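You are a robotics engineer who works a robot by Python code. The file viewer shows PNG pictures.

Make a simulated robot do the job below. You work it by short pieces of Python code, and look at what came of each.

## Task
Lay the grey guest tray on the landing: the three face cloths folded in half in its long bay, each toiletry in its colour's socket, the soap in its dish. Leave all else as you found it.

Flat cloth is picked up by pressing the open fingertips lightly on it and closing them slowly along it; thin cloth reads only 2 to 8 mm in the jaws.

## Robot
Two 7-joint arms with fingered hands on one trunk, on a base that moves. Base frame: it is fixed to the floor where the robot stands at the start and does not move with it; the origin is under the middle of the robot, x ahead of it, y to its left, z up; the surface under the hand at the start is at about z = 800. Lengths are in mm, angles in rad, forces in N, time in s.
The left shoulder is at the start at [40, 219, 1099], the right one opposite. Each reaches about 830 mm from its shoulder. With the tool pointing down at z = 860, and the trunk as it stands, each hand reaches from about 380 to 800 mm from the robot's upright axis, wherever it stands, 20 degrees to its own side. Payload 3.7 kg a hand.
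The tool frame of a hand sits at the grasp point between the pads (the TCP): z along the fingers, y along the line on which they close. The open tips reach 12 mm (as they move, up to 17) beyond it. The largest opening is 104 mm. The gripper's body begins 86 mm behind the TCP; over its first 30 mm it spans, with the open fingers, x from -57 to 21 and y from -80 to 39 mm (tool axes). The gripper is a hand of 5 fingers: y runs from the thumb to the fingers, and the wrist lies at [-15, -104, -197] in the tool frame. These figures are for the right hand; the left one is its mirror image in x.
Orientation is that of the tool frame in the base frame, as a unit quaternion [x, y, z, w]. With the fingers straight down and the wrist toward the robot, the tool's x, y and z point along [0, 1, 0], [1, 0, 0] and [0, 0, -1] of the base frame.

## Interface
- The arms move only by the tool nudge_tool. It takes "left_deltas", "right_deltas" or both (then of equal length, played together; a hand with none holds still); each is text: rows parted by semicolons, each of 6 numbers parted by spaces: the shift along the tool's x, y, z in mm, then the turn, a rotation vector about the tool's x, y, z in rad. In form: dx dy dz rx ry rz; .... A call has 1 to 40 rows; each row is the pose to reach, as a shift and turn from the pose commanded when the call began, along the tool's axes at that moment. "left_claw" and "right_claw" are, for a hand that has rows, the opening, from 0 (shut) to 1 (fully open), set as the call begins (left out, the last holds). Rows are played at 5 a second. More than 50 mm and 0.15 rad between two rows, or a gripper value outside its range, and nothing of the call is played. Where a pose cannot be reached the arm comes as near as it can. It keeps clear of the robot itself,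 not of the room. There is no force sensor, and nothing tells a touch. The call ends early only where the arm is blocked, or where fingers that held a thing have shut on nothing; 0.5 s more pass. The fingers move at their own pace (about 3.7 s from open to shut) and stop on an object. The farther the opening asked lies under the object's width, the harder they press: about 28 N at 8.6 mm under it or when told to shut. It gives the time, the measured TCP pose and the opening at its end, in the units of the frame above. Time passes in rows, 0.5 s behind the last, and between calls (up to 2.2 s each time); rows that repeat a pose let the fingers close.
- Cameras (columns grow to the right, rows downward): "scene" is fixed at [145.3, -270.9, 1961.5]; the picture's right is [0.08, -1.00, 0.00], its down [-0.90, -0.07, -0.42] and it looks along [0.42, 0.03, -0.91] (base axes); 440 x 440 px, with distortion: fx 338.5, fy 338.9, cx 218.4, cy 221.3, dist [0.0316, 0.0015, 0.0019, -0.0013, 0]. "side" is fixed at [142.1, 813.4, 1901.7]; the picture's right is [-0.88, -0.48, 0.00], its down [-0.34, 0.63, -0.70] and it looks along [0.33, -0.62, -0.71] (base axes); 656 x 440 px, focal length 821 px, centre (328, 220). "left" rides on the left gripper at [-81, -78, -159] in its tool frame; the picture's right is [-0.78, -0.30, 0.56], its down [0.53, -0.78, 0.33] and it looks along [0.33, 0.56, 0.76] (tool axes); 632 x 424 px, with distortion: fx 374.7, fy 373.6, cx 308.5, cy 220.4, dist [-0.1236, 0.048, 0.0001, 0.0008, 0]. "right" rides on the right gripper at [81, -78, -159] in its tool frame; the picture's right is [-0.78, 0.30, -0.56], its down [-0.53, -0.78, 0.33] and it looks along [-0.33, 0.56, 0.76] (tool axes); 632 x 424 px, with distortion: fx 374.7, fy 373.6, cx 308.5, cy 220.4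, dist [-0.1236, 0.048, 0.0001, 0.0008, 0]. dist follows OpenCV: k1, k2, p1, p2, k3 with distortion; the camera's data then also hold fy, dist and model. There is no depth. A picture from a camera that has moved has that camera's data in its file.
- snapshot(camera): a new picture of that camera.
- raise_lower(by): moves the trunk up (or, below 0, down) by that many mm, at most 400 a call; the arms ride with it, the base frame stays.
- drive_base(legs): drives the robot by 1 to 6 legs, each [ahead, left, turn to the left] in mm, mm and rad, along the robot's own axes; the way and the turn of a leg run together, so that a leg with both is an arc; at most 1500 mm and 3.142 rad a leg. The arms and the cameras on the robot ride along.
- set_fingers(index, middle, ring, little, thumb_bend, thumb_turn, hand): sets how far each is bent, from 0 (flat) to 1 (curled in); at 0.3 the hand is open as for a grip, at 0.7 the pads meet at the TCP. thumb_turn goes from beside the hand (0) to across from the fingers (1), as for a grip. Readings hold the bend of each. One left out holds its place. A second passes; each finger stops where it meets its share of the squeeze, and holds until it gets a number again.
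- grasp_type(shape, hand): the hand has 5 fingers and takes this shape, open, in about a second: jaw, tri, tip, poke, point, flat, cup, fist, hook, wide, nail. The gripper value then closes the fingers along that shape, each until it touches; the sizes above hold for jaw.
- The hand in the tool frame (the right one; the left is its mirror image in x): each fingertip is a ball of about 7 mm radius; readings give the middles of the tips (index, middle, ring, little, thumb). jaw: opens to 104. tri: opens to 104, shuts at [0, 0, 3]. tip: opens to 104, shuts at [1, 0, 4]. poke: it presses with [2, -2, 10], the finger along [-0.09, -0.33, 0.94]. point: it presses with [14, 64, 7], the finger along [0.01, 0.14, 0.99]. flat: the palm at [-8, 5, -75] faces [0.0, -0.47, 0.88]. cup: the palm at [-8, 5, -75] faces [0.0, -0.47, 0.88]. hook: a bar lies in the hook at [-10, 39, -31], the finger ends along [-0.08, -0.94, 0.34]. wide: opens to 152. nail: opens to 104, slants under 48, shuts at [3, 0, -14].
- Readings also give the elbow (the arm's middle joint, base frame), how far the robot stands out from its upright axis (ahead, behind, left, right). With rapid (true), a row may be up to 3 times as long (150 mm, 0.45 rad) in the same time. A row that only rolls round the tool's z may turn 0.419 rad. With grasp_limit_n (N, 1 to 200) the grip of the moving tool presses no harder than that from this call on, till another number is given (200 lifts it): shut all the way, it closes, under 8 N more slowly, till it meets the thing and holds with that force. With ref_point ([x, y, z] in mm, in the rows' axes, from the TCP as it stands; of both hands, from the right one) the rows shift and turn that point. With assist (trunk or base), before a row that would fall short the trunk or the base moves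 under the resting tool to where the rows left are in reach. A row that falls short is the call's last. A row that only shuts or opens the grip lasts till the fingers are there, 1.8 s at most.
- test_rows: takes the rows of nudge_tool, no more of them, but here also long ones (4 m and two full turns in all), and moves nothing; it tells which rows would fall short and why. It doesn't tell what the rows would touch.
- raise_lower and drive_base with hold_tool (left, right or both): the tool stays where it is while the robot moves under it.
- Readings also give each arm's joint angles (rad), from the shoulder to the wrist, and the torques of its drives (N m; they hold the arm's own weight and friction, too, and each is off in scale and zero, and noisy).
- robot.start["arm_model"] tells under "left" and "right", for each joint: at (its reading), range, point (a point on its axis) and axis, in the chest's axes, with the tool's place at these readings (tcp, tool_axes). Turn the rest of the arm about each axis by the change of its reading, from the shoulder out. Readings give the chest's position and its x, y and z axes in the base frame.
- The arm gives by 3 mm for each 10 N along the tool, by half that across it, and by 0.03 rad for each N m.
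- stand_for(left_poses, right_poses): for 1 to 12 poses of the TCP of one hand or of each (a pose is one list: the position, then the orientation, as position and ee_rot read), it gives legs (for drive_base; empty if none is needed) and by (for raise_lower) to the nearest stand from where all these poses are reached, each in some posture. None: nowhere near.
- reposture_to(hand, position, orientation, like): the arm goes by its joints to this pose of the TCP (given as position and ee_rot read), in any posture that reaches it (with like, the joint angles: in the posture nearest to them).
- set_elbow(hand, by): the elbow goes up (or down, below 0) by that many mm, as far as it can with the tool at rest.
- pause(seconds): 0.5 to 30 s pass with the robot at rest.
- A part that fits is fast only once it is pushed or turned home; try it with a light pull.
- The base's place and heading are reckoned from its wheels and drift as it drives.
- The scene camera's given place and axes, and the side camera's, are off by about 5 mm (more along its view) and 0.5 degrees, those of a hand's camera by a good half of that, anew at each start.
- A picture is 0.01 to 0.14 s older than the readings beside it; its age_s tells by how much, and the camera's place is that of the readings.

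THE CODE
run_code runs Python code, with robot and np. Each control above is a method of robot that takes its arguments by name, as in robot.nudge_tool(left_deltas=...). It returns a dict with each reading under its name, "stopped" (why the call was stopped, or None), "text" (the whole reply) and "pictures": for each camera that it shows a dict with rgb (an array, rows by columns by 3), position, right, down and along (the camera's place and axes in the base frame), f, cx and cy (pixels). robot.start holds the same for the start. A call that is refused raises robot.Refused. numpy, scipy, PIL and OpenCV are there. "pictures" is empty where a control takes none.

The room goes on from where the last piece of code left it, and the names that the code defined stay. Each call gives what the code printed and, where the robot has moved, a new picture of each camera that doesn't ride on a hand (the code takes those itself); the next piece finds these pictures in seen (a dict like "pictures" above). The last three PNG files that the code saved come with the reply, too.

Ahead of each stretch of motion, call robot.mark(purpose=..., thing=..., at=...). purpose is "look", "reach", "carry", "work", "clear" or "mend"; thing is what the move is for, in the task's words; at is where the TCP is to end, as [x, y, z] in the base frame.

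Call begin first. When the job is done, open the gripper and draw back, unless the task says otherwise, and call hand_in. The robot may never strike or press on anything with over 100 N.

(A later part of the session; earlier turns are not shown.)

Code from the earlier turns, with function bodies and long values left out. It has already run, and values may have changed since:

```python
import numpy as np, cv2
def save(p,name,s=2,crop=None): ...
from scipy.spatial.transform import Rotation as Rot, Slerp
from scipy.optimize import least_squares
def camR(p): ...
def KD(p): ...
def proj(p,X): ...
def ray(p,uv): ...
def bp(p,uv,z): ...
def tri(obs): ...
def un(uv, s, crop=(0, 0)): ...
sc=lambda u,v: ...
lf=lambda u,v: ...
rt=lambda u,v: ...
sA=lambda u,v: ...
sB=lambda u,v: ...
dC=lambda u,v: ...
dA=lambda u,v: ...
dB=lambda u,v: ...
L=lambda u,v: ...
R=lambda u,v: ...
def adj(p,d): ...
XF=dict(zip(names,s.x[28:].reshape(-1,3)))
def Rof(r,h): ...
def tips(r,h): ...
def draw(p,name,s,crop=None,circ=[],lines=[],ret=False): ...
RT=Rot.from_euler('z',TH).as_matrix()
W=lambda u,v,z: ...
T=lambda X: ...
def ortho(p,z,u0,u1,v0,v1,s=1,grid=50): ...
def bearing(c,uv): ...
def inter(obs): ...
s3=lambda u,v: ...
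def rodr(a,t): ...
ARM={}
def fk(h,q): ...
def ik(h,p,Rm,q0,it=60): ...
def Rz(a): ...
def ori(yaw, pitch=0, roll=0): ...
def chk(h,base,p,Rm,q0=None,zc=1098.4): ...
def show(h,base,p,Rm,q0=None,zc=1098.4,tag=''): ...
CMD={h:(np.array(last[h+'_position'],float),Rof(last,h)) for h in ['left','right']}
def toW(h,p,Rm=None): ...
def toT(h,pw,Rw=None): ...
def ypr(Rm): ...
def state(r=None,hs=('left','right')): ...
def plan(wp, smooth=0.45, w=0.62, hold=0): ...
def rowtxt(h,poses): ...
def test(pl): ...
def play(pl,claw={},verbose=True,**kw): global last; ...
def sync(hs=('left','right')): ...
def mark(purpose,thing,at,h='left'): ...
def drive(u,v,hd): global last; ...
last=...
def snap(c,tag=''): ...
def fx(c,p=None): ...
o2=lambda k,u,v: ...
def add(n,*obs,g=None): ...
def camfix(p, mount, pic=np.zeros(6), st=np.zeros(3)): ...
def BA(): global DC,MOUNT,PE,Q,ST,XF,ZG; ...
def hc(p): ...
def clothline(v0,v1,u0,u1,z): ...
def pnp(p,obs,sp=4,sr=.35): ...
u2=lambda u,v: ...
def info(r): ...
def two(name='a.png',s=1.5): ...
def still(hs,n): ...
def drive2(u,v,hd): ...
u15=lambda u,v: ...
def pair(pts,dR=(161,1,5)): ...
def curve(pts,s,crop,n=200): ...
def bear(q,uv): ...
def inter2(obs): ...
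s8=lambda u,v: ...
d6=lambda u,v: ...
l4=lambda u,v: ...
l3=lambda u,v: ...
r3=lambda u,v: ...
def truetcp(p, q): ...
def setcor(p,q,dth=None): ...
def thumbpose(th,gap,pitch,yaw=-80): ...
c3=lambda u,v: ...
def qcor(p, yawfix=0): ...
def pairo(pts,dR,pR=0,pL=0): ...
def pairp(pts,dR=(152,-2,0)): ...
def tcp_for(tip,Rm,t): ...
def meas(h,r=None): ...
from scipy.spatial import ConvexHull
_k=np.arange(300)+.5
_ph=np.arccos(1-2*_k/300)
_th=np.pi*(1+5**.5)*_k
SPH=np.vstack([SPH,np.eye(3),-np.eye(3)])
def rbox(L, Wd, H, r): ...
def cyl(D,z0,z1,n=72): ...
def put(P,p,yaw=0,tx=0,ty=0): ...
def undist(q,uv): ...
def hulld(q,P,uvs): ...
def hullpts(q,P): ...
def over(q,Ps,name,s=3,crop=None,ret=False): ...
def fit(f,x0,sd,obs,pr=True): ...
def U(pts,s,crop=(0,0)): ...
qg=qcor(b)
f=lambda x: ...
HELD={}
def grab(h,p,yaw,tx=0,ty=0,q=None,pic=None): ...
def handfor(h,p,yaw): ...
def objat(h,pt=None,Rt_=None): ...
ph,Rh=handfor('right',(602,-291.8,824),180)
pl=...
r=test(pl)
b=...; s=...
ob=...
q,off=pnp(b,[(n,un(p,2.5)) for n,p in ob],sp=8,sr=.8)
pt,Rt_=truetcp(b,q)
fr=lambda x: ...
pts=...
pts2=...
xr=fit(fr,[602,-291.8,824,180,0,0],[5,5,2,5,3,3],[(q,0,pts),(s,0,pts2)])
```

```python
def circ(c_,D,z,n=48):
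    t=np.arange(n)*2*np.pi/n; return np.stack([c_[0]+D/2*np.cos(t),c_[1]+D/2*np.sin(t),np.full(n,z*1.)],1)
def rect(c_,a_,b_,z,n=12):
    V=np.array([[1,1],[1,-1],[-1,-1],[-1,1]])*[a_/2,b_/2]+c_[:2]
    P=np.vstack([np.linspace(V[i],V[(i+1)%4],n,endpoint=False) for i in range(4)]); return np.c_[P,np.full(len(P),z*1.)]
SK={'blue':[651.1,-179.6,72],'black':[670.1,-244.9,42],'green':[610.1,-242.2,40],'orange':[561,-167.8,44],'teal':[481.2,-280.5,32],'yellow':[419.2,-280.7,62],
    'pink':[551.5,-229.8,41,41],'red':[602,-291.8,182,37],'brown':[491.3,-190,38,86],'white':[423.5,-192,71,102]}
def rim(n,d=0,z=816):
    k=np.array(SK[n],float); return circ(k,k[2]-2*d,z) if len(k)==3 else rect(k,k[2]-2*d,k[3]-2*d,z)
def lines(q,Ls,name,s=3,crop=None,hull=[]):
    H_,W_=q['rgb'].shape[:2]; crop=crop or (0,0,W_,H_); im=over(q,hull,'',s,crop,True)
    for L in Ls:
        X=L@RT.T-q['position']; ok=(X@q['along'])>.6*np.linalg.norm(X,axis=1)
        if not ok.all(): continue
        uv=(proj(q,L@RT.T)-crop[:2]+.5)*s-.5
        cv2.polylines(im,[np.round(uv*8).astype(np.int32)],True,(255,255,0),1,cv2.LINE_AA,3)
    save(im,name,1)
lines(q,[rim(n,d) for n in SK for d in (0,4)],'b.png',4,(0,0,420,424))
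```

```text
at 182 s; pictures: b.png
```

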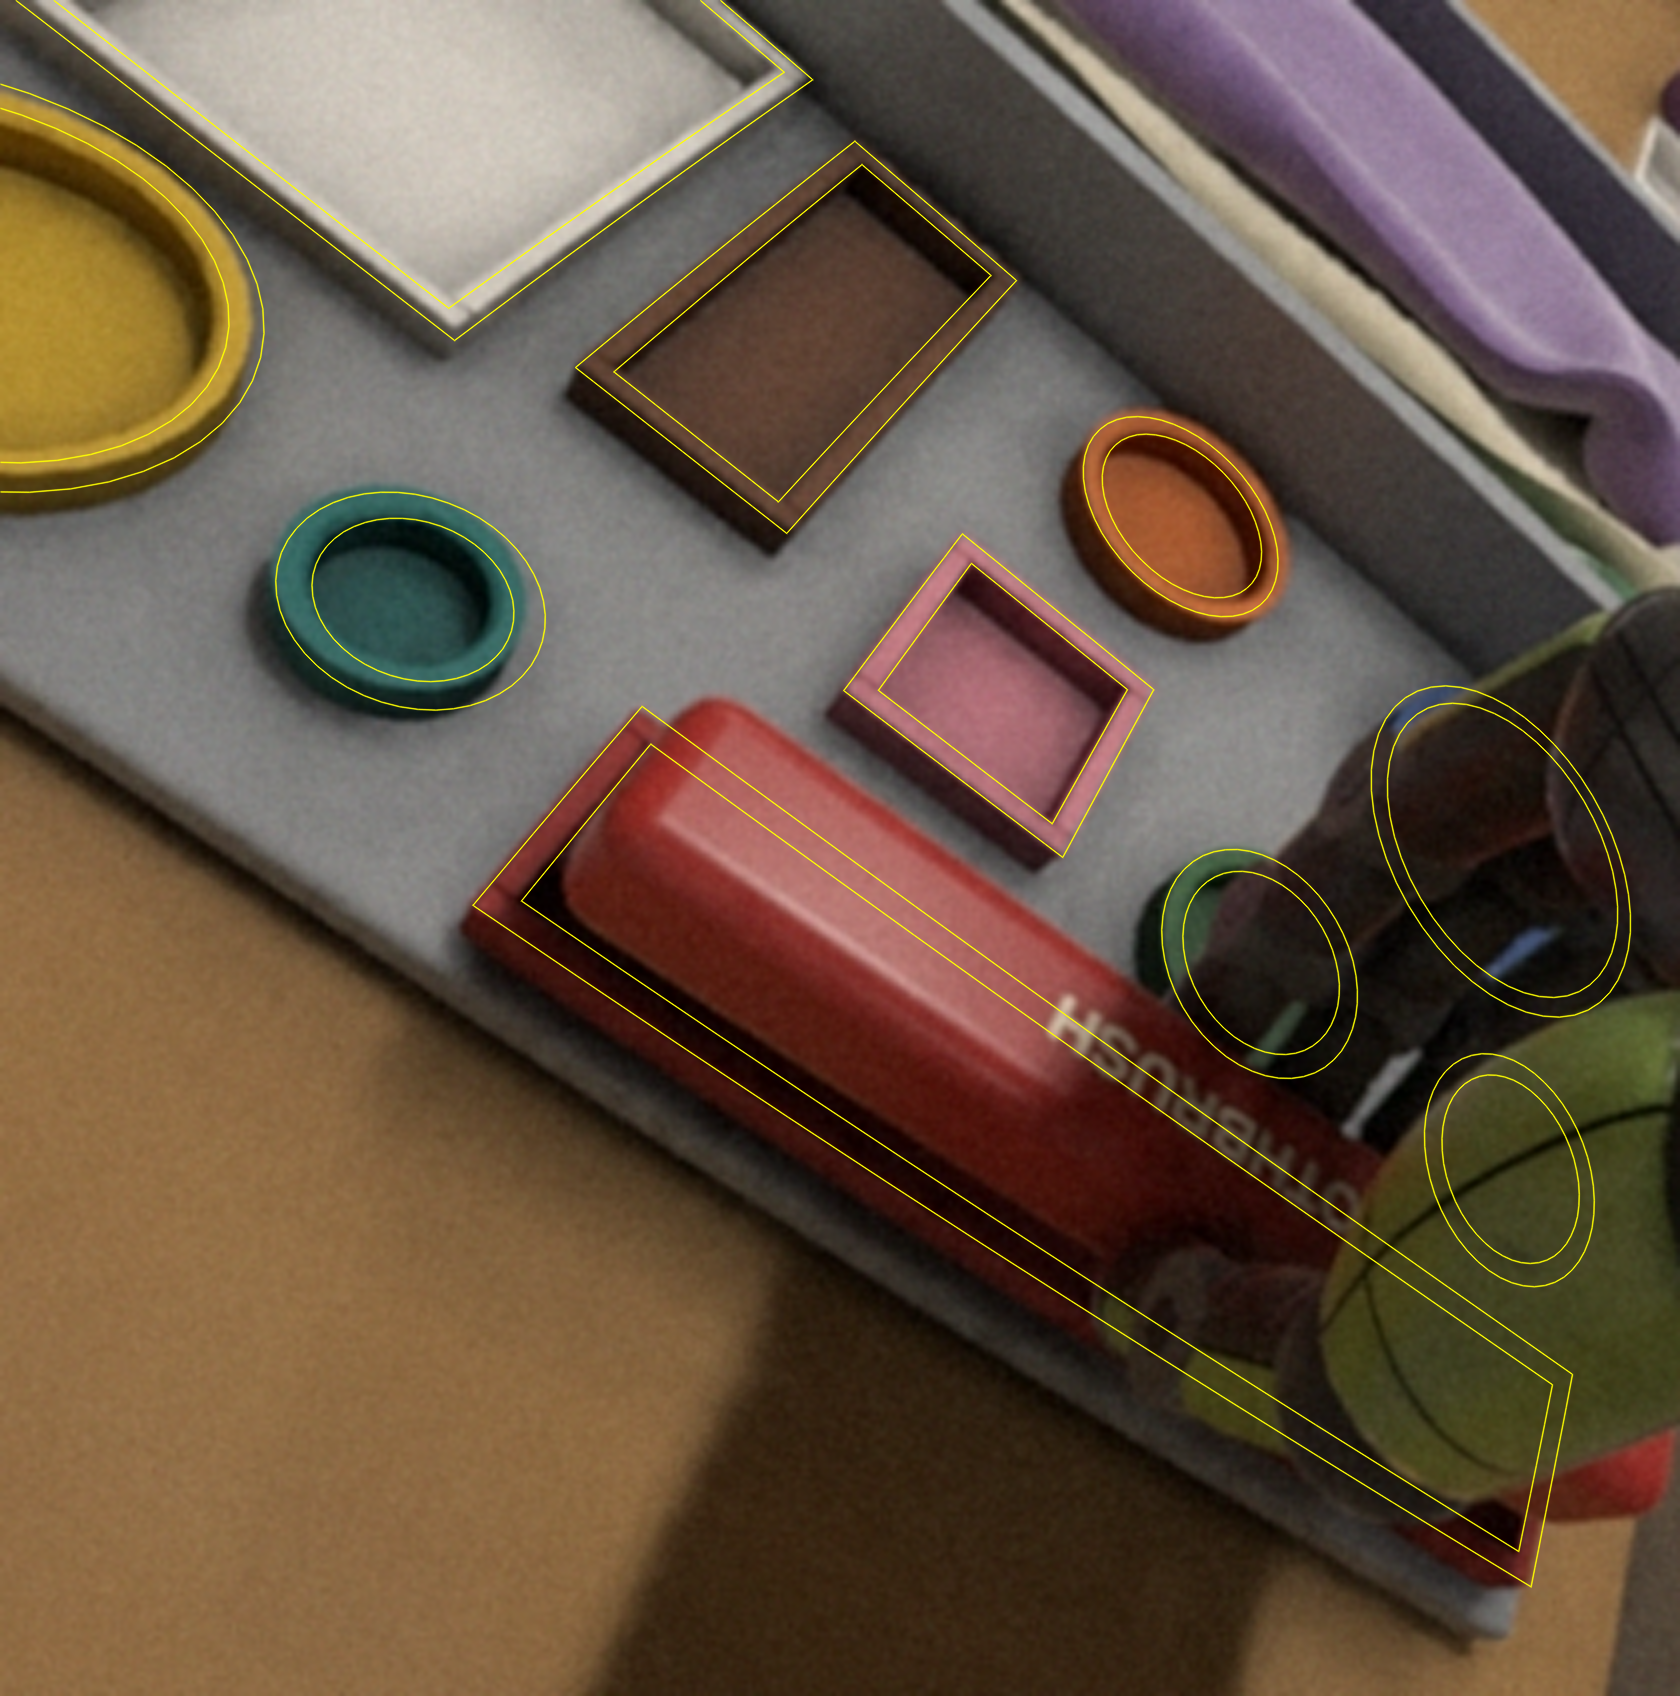

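```python
ob2=[o for o in ob if o[0] not in ('steal','sorange')]
q,off=pnp(b,[(n,un(p,2.5)) for n,p in ob2],sp=8,sr=.8)
pt,Rt_=truetcp(b,q); print(pt.round(1),ypr(Rt_).round(1))
xr=fit(fr,[602,-291.8,824,180,0,0],[5,5,2,5,3,3],[(q,0,pts),(s,0,pts2)])
xr1=fit(fr,[602,-291.8,pt[2]-19.5,180,0,0],[5,5,.7,5,2,1],[(q,0,pts)])
bb=dict(q); bb['rgb']=np.clip(255*(q['rgb']/255.)**.6,0,255).astype(np.uint8)
lines(bb,[rim('red',d) for d in (0,4)],'b.png',14,(330,350,430,420))
print(T(bp(q,un((249,370),2.5),816)).round(1),T(bp(q,un((740,324),2.5),816)).round(1))
```

```text
true - told (table axes) [ -4.3 -13.1  -3.8] [ 0.3  -0.04 -1.4 ] res [-0.3 -0.6  2.  -1.2 -0.2  4.3  0.5 -0.9  0.5 -0.5 -0.2  1.6  0.2 -0.8 -1.1  0.4 -0.5  2.8 -1.5  0.1  0.2 -1.6  0.2  4.1] sd [0.6 0.8 0.8]
[ 601.1 -294.1  843.2] [94.   4.9 -0.5]
fit [ 601.7 -296.3  824.2  180.8   -3.2   -0.5] sd [0.2 0.5 0.4 0.2 2.  0.3] res [-0.6  0.7  0.7  1.2 -0.5  0.5  1.4  0.6  0.3  1.6 -0.4  0.4 -0.   0.2  1.2  0.9  0.5 -0.  -0.7  0.   0.4  0.3  0.9 -0. ]
fit [ 601.5 -296.5  824.7  181.    -2.4   -0.1] sd [0.2 0.5 0.8 0.4 2.  0.6] res [-0.9  0.6  0.6  1.2 -0.9  0.3  1.1  0.4  0.2  1.5 -0.3  0.1  0.1  0.2]
[ 478.6 -281.   816. ] [ 561.7 -169.6  816. ]
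at 182 s; pictures: b.png
```

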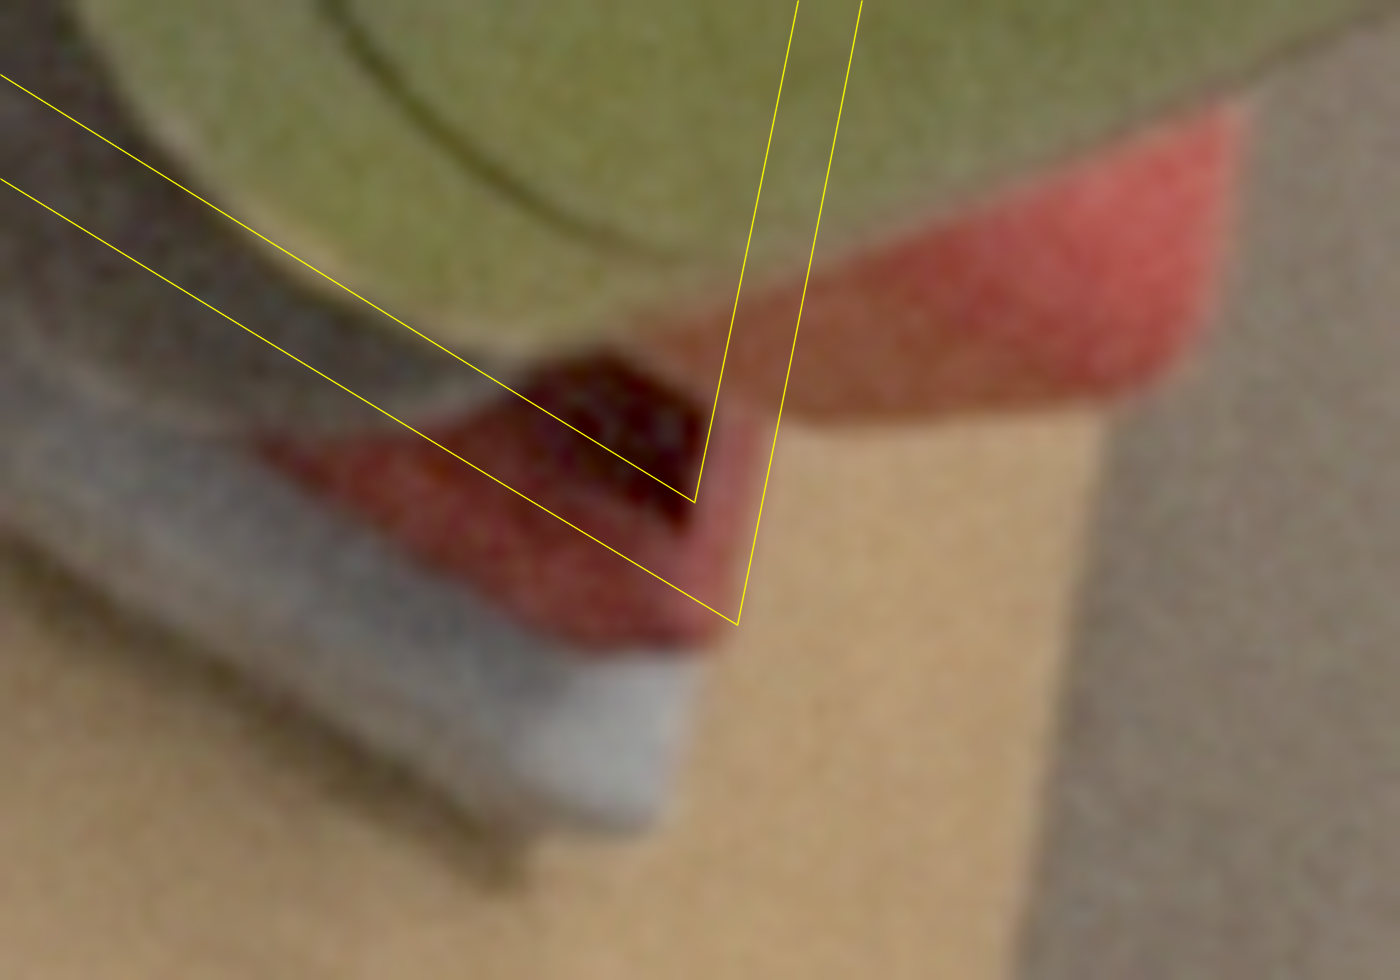

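```python
ob3=dict(ob2); ob3['srFR']=(954,989); ob3['swFR']=(285,209); ob3['sbFR']=(494,331); ob3['spFR']=(664,535)
q,off=pnp(b,[(n,un(p,2.5)) for n,p in ob3.items()],sp=8,sr=.8)
pt,Rt_=truetcp(b,q); print(pt.round(1),ypr(Rt_).round(1))
xr=fit(fr,[602,-291.8,824,180,0,0],[5,5,2,5,3,3],[(q,0,pts),(s,0,pts2)])
xr1=fit(fr,[602,-291.8,pt[2]-19.5,180,0,0],[5,5,.7,5,2,1],[(q,0,pts)])
print(T(bp(q,un((249,370),2.5),816)).round(1),T(bp(q,un((740,324),2.5),816)).round(1))
lines(s,[rim(n,d) for n in SK for d in (0,)],'s.png',9,(430,100,610,230))
```

```text
true - told (table axes) [ -4.3 -12.3  -3.7] [ 0.2  -0.32 -1.26] res [-0.8 -0.3  1.1 -0.8  0.1  0.5  0.4 -0.6  0.2 -0.1 -0.6  0.7  0.  -0.2 -1.2  0.2  0.1  0.6 -1.2  0.2  0.6 -1.9  0.4  1.3] sd [0.5 0.4 0.5]
[ 601.2 -293.3  843.3] [94.2  4.8 -0.8]
fit [ 601.8 -295.7  824.6  181.    -3.2   -0.6] sd [0.2 0.4 0.4 0.2 1.9 0.3] res [-0.7  0.6  0.6  1.2 -0.6  0.5  1.4  0.5  0.3  1.5 -0.4  0.4  0.   0.2  0.9  0.6  0.3 -0.  -0.6  0.   0.5  0.3  0.9  0.1]
fit [ 601.6 -295.8  825.   181.2   -2.4   -0.3] sd [0.3 0.5 0.8 0.4 1.9 0.6] res [-0.9  0.6  0.6  1.2 -1.   0.3  1.1  0.4  0.2  1.5 -0.3  0.1  0.1  0.2]
[ 478.9 -280.8  816. ] [ 561.5 -169.3  816. ]
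at 182 s; pictures: s.png
```

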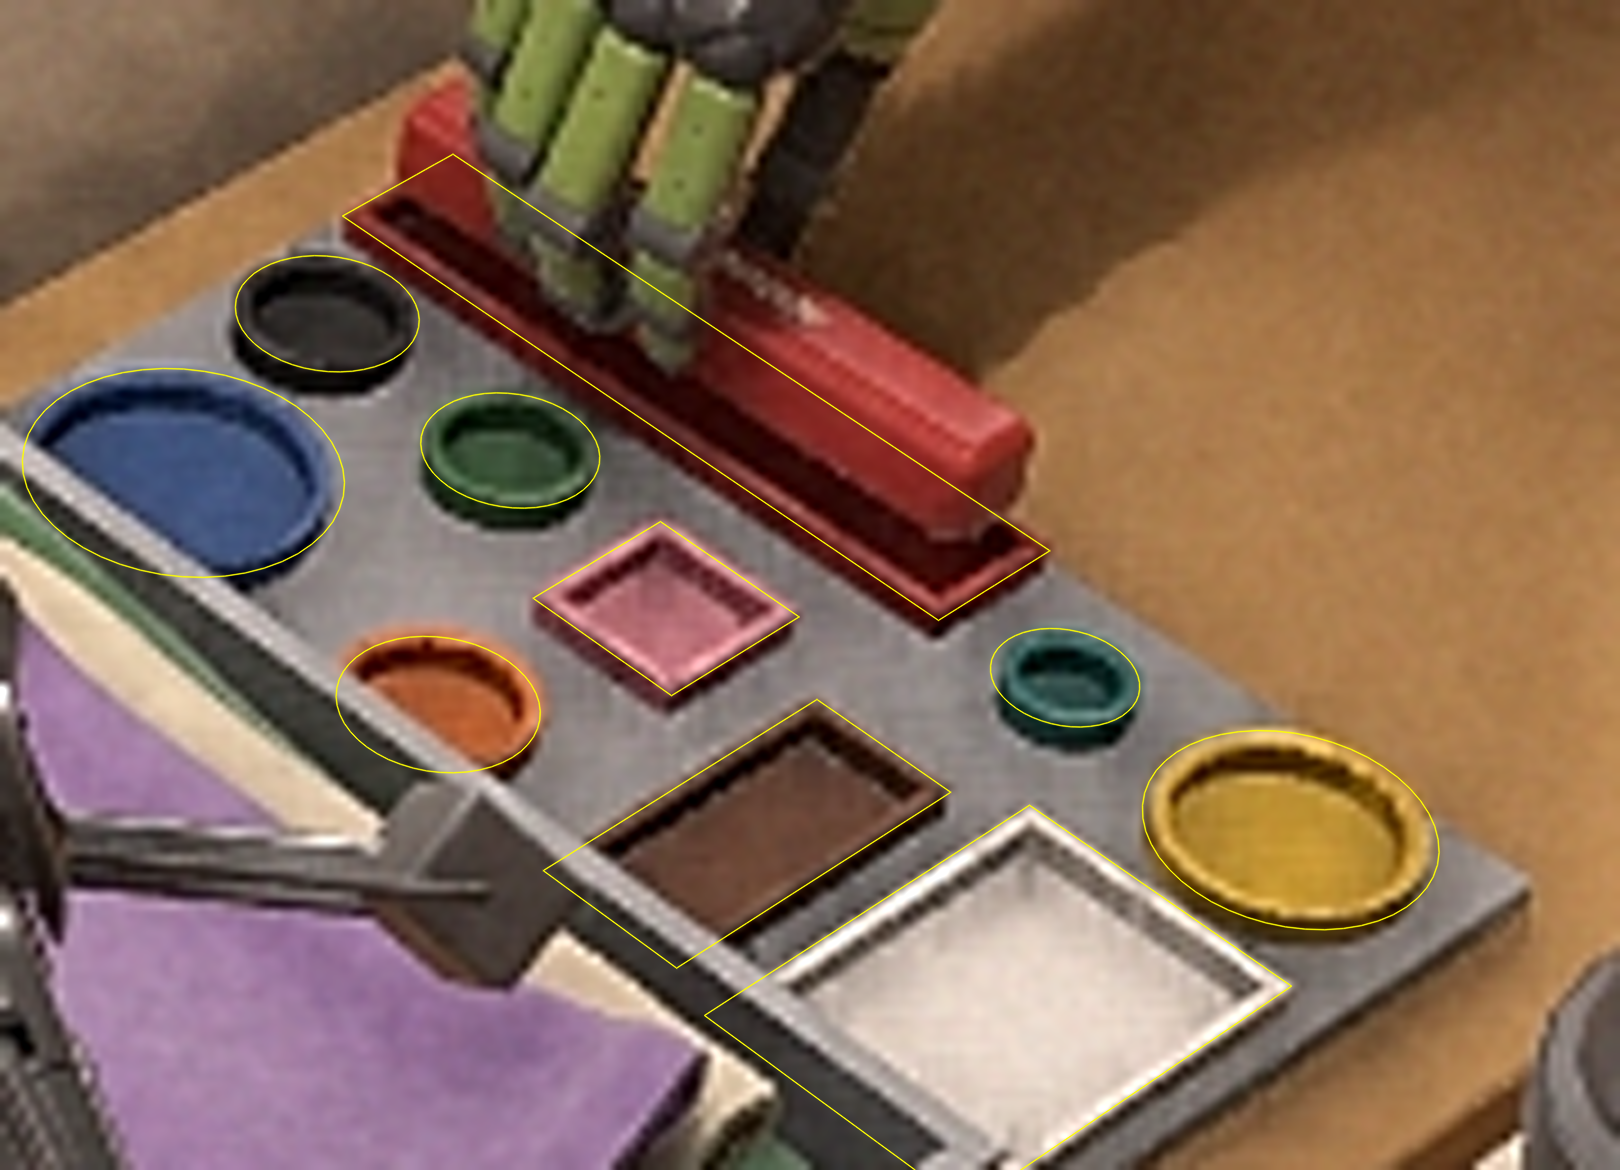

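```python
SK['teal']=[479.3,-280.7,30]; SK['orange']=[561.5,-169.2,45]; XF['steal']=W(479.3,-280.7,816); XF['sorange']=W(561.5,-169.2,816)
def cur(h): return toT(h,*CMD[h])
p0,R0=cur('right'); R1=Rz(np.radians(-1))@R0
pl=plan({'right':[(p0+[.3,3.3,-4],R1,25),(p0+[.3,3.3,-15.5],R1,25)]},smooth=.2)
mark('carry','red toothbrush case',p0+[.3,3.3,-15.5],'right')
play(pl)
b=snap('right'); save(b,'b.png',3,(60,120,460,424)); s=fx('side'); save(s,'s.png',10,(450,80,580,190))
```

```text
right at [ 603.1 -289.5  830.8] ypr [93.8  4.5 -0.3] meas-cmd [1.6 1.4 3.8] [ 0.6 -0.5 -0.3] gap 21.1 q [ 1.5   0.63 -1.68  1.45  2.16 -0.96 -1.07] elbow [ 419. -597. 1071.]
base [ 112.6 -209.8] 0.29 chest z 1091.7 t 183.1 stopped None
at 183 s; pictures: scene, side, b.png, s.png
```

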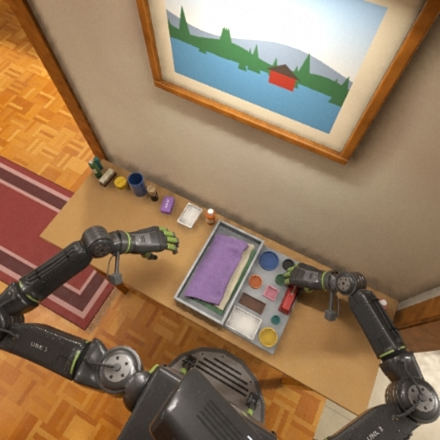

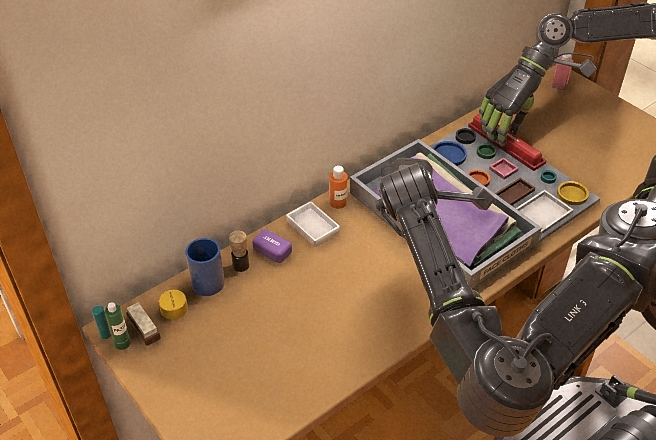

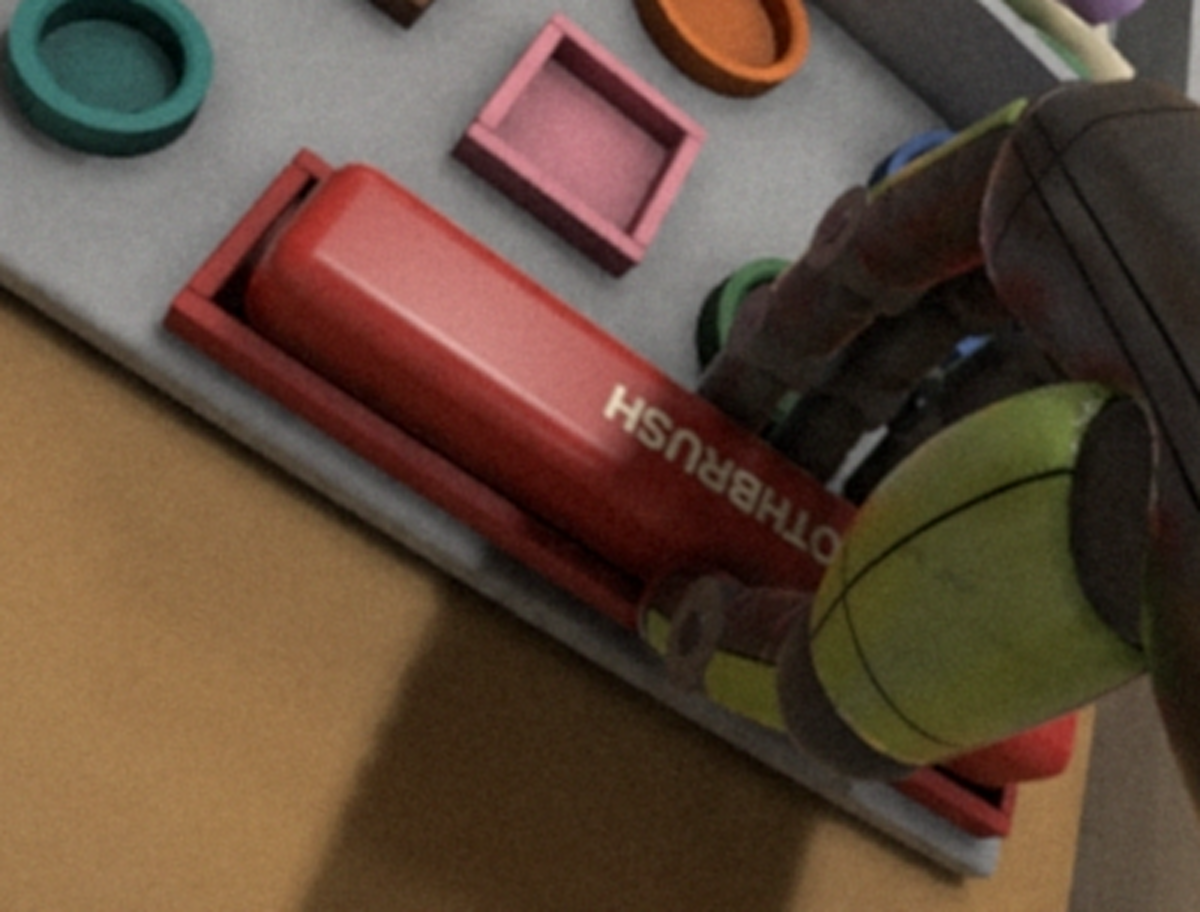

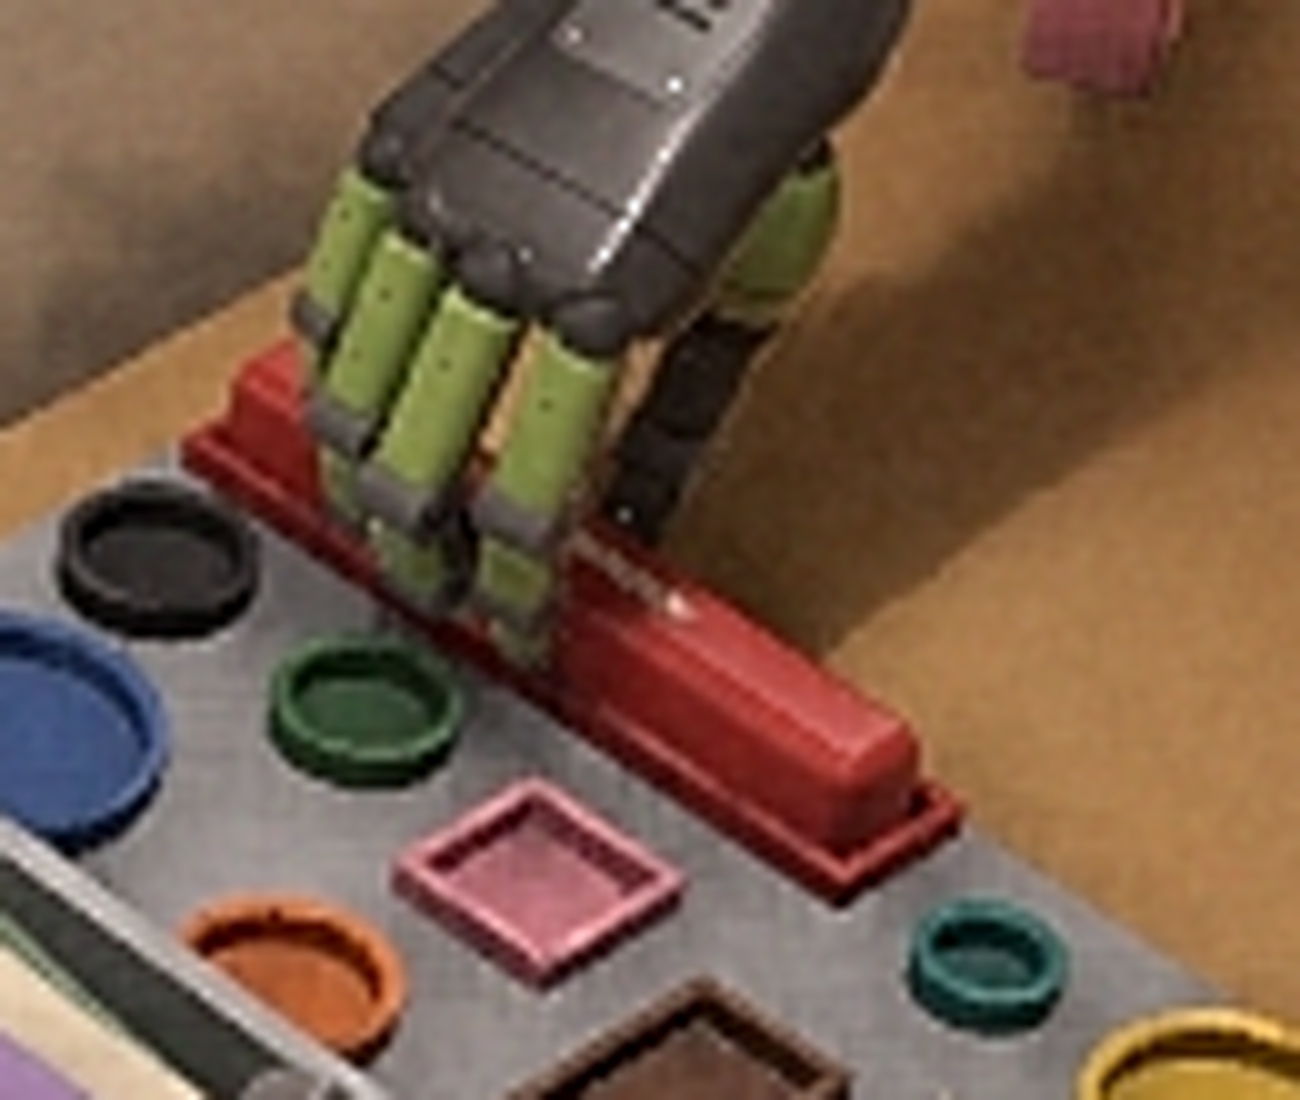

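```python
save(s,'s1.png',16,(535,45,595,100))
print(ARM['right'].keys() if hasattr(ARM['right'],'keys') else None, np.round(ARM['right']['range'],2) if 'range' in ARM['right'] else '')
qR=np.array(last['right_joint angles']); base=(112.6,-209.8,.3)
for y_,p_,r_ in ((30,5,-20),(-60,20,0),(30,10,-25)):
    show('right',base,(674,-550,857),ori(y_,p_,r_),qR,1093,tag=str((y_,p_,r_)))
    show('right',base,(551,-230,867),ori(0,p_,r_),qR,1093)
```

```text
dict_keys(['at', 'rng', 'pt', 'ax', 'tcp', 'R']) 
(30, 5, -20) right (674, -550, 857) err 0 0.00 q [ 1.55  1.18 -1.73  1.78  1.01 -0.73  0.26] elbow [ 295. -714. 1088.] wrist [ 543. -564. 1038.]
 right (551, -230, 867) err 0 0.00 q [ 1.76  0.13 -1.91  1.95  1.   -1.71  1.75] elbow [ 467. -450. 1148.] wrist [ 430. -177. 1048.]
(-60, 20, 0) right (674, -550, 857) err 0 0.00 q [ 1.37  0.78 -1.57  1.7   0.49 -1.84  1.91] elbow [ 391. -636. 1045.] wrist [ 578. -414. 1007.]
 right (551, -230, 867) err 0 0.00 q [ 1.26  0.4  -1.58  2.23  0.27 -1.82  1.65] elbow [ 441. -533. 1002.] wrist [ 385. -245. 1017.]
(30, 10, -25) right (674, -550, 857) err 0 0.00 q [ 1.47  1.22 -1.69  1.87  0.73 -0.7   0.45] elbow [ 284. -718. 1079.] wrist [ 522. -557. 1021.]
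 right (551, -230, 867) err 0 0.00 q [ 1.75  0.05 -1.94  1.93  0.95 -1.81  1.79] elbow [ 468. -426. 1145.] wrist [ 416. -160. 1031.]
at 183 s; pictures: s1.png
```

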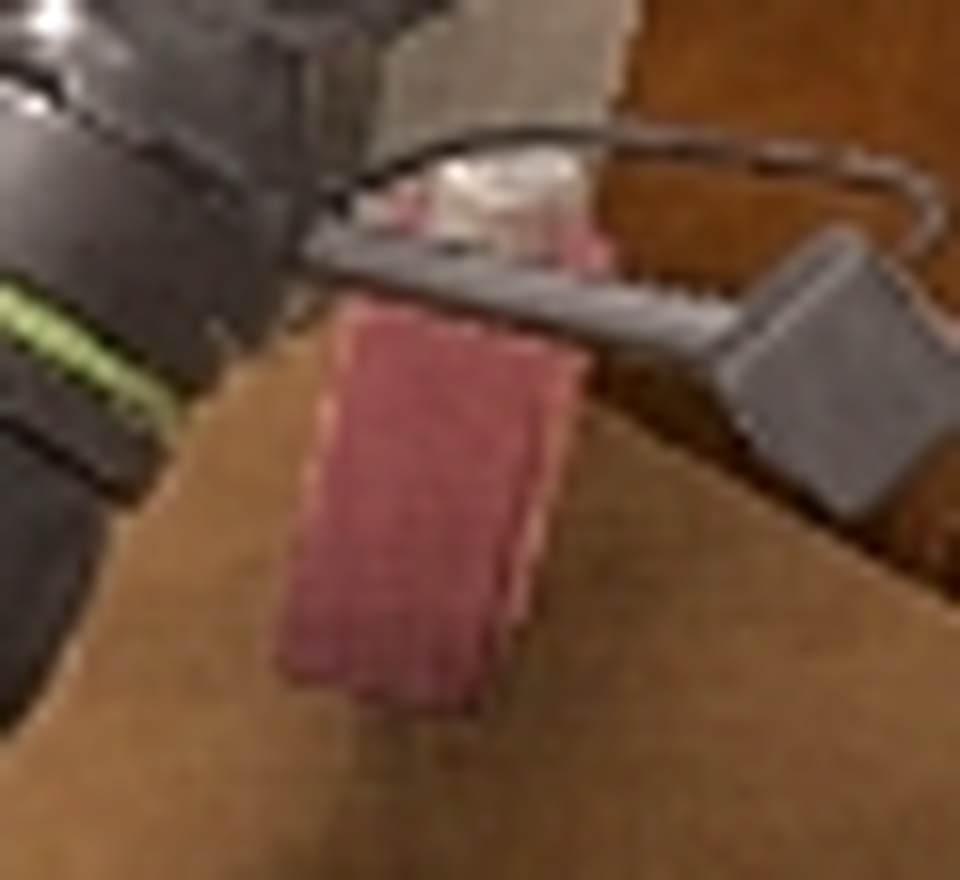

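```python
print(np.round(ARM['right']['rng'],2).tolist())
p0,R0=cur('right')
Rp=ori(30,5,-20)
p1=plan({'right':[(p0+[0,0,38],None,90)]},smooth=.2)
mark('clear','red toothbrush case',p0+[0,0,38],'right')
play({'right':still(['right'],3)['right']+p1['right']},{'right':.36},verbose=False)
p2=plan({'right':[((615,-380,915),ori(70,5,-8),200),((655,-505,925),ori(36,5,-18),200),((668,-543,912),Rp,100)]},w=.7)
r=test(p2)
if 'every row is in reach' in r['text']:
    mark('reach','pink bottle',(668,-543,912),'right')
    play(p2,{'right':.48})
    b=snap('right'); save(b,'b.png',2.5); s=fx('side'); save(s,'s.png',9,(450,20,610,190)); c=fx('scene'); save(c,'c.png',9,(240,230,400,350))
```

```text
[[-1.15, 2.97], [-0.4, 2.57], [-2.57, 2.57], [0.03, 2.51], [-2.86, 2.86], [-2.01, 2.01], [-3.0, 3.0]]
13 rows: every row is in reach
right fingertips at the last pose, as now bent (base frame): [[448.0, -740.0, 914.0], [449.0, -756.0, 919.0], [451.0, -771.0, 929.0], [453.0, -781.0, 946.0], [396.0, -754.0, 912.0]]
right at [ 670.  -541.5  914.3] ypr [ 30.2   5.5 -20.3] meas-cmd [2.  1.5 2.3] [ 0.2  0.5 -0.3] gap 49.5 q [ 1.84  1.13 -1.91  1.8   1.15 -0.78  0.25] elbow [ 300. -706. 1128.]
base [ 112.6 -209.8] 0.29 chest z 1093.2 t 188.7 stopped None
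at 189 s; pictures: scene, side, b.png, s.png, c.png
```

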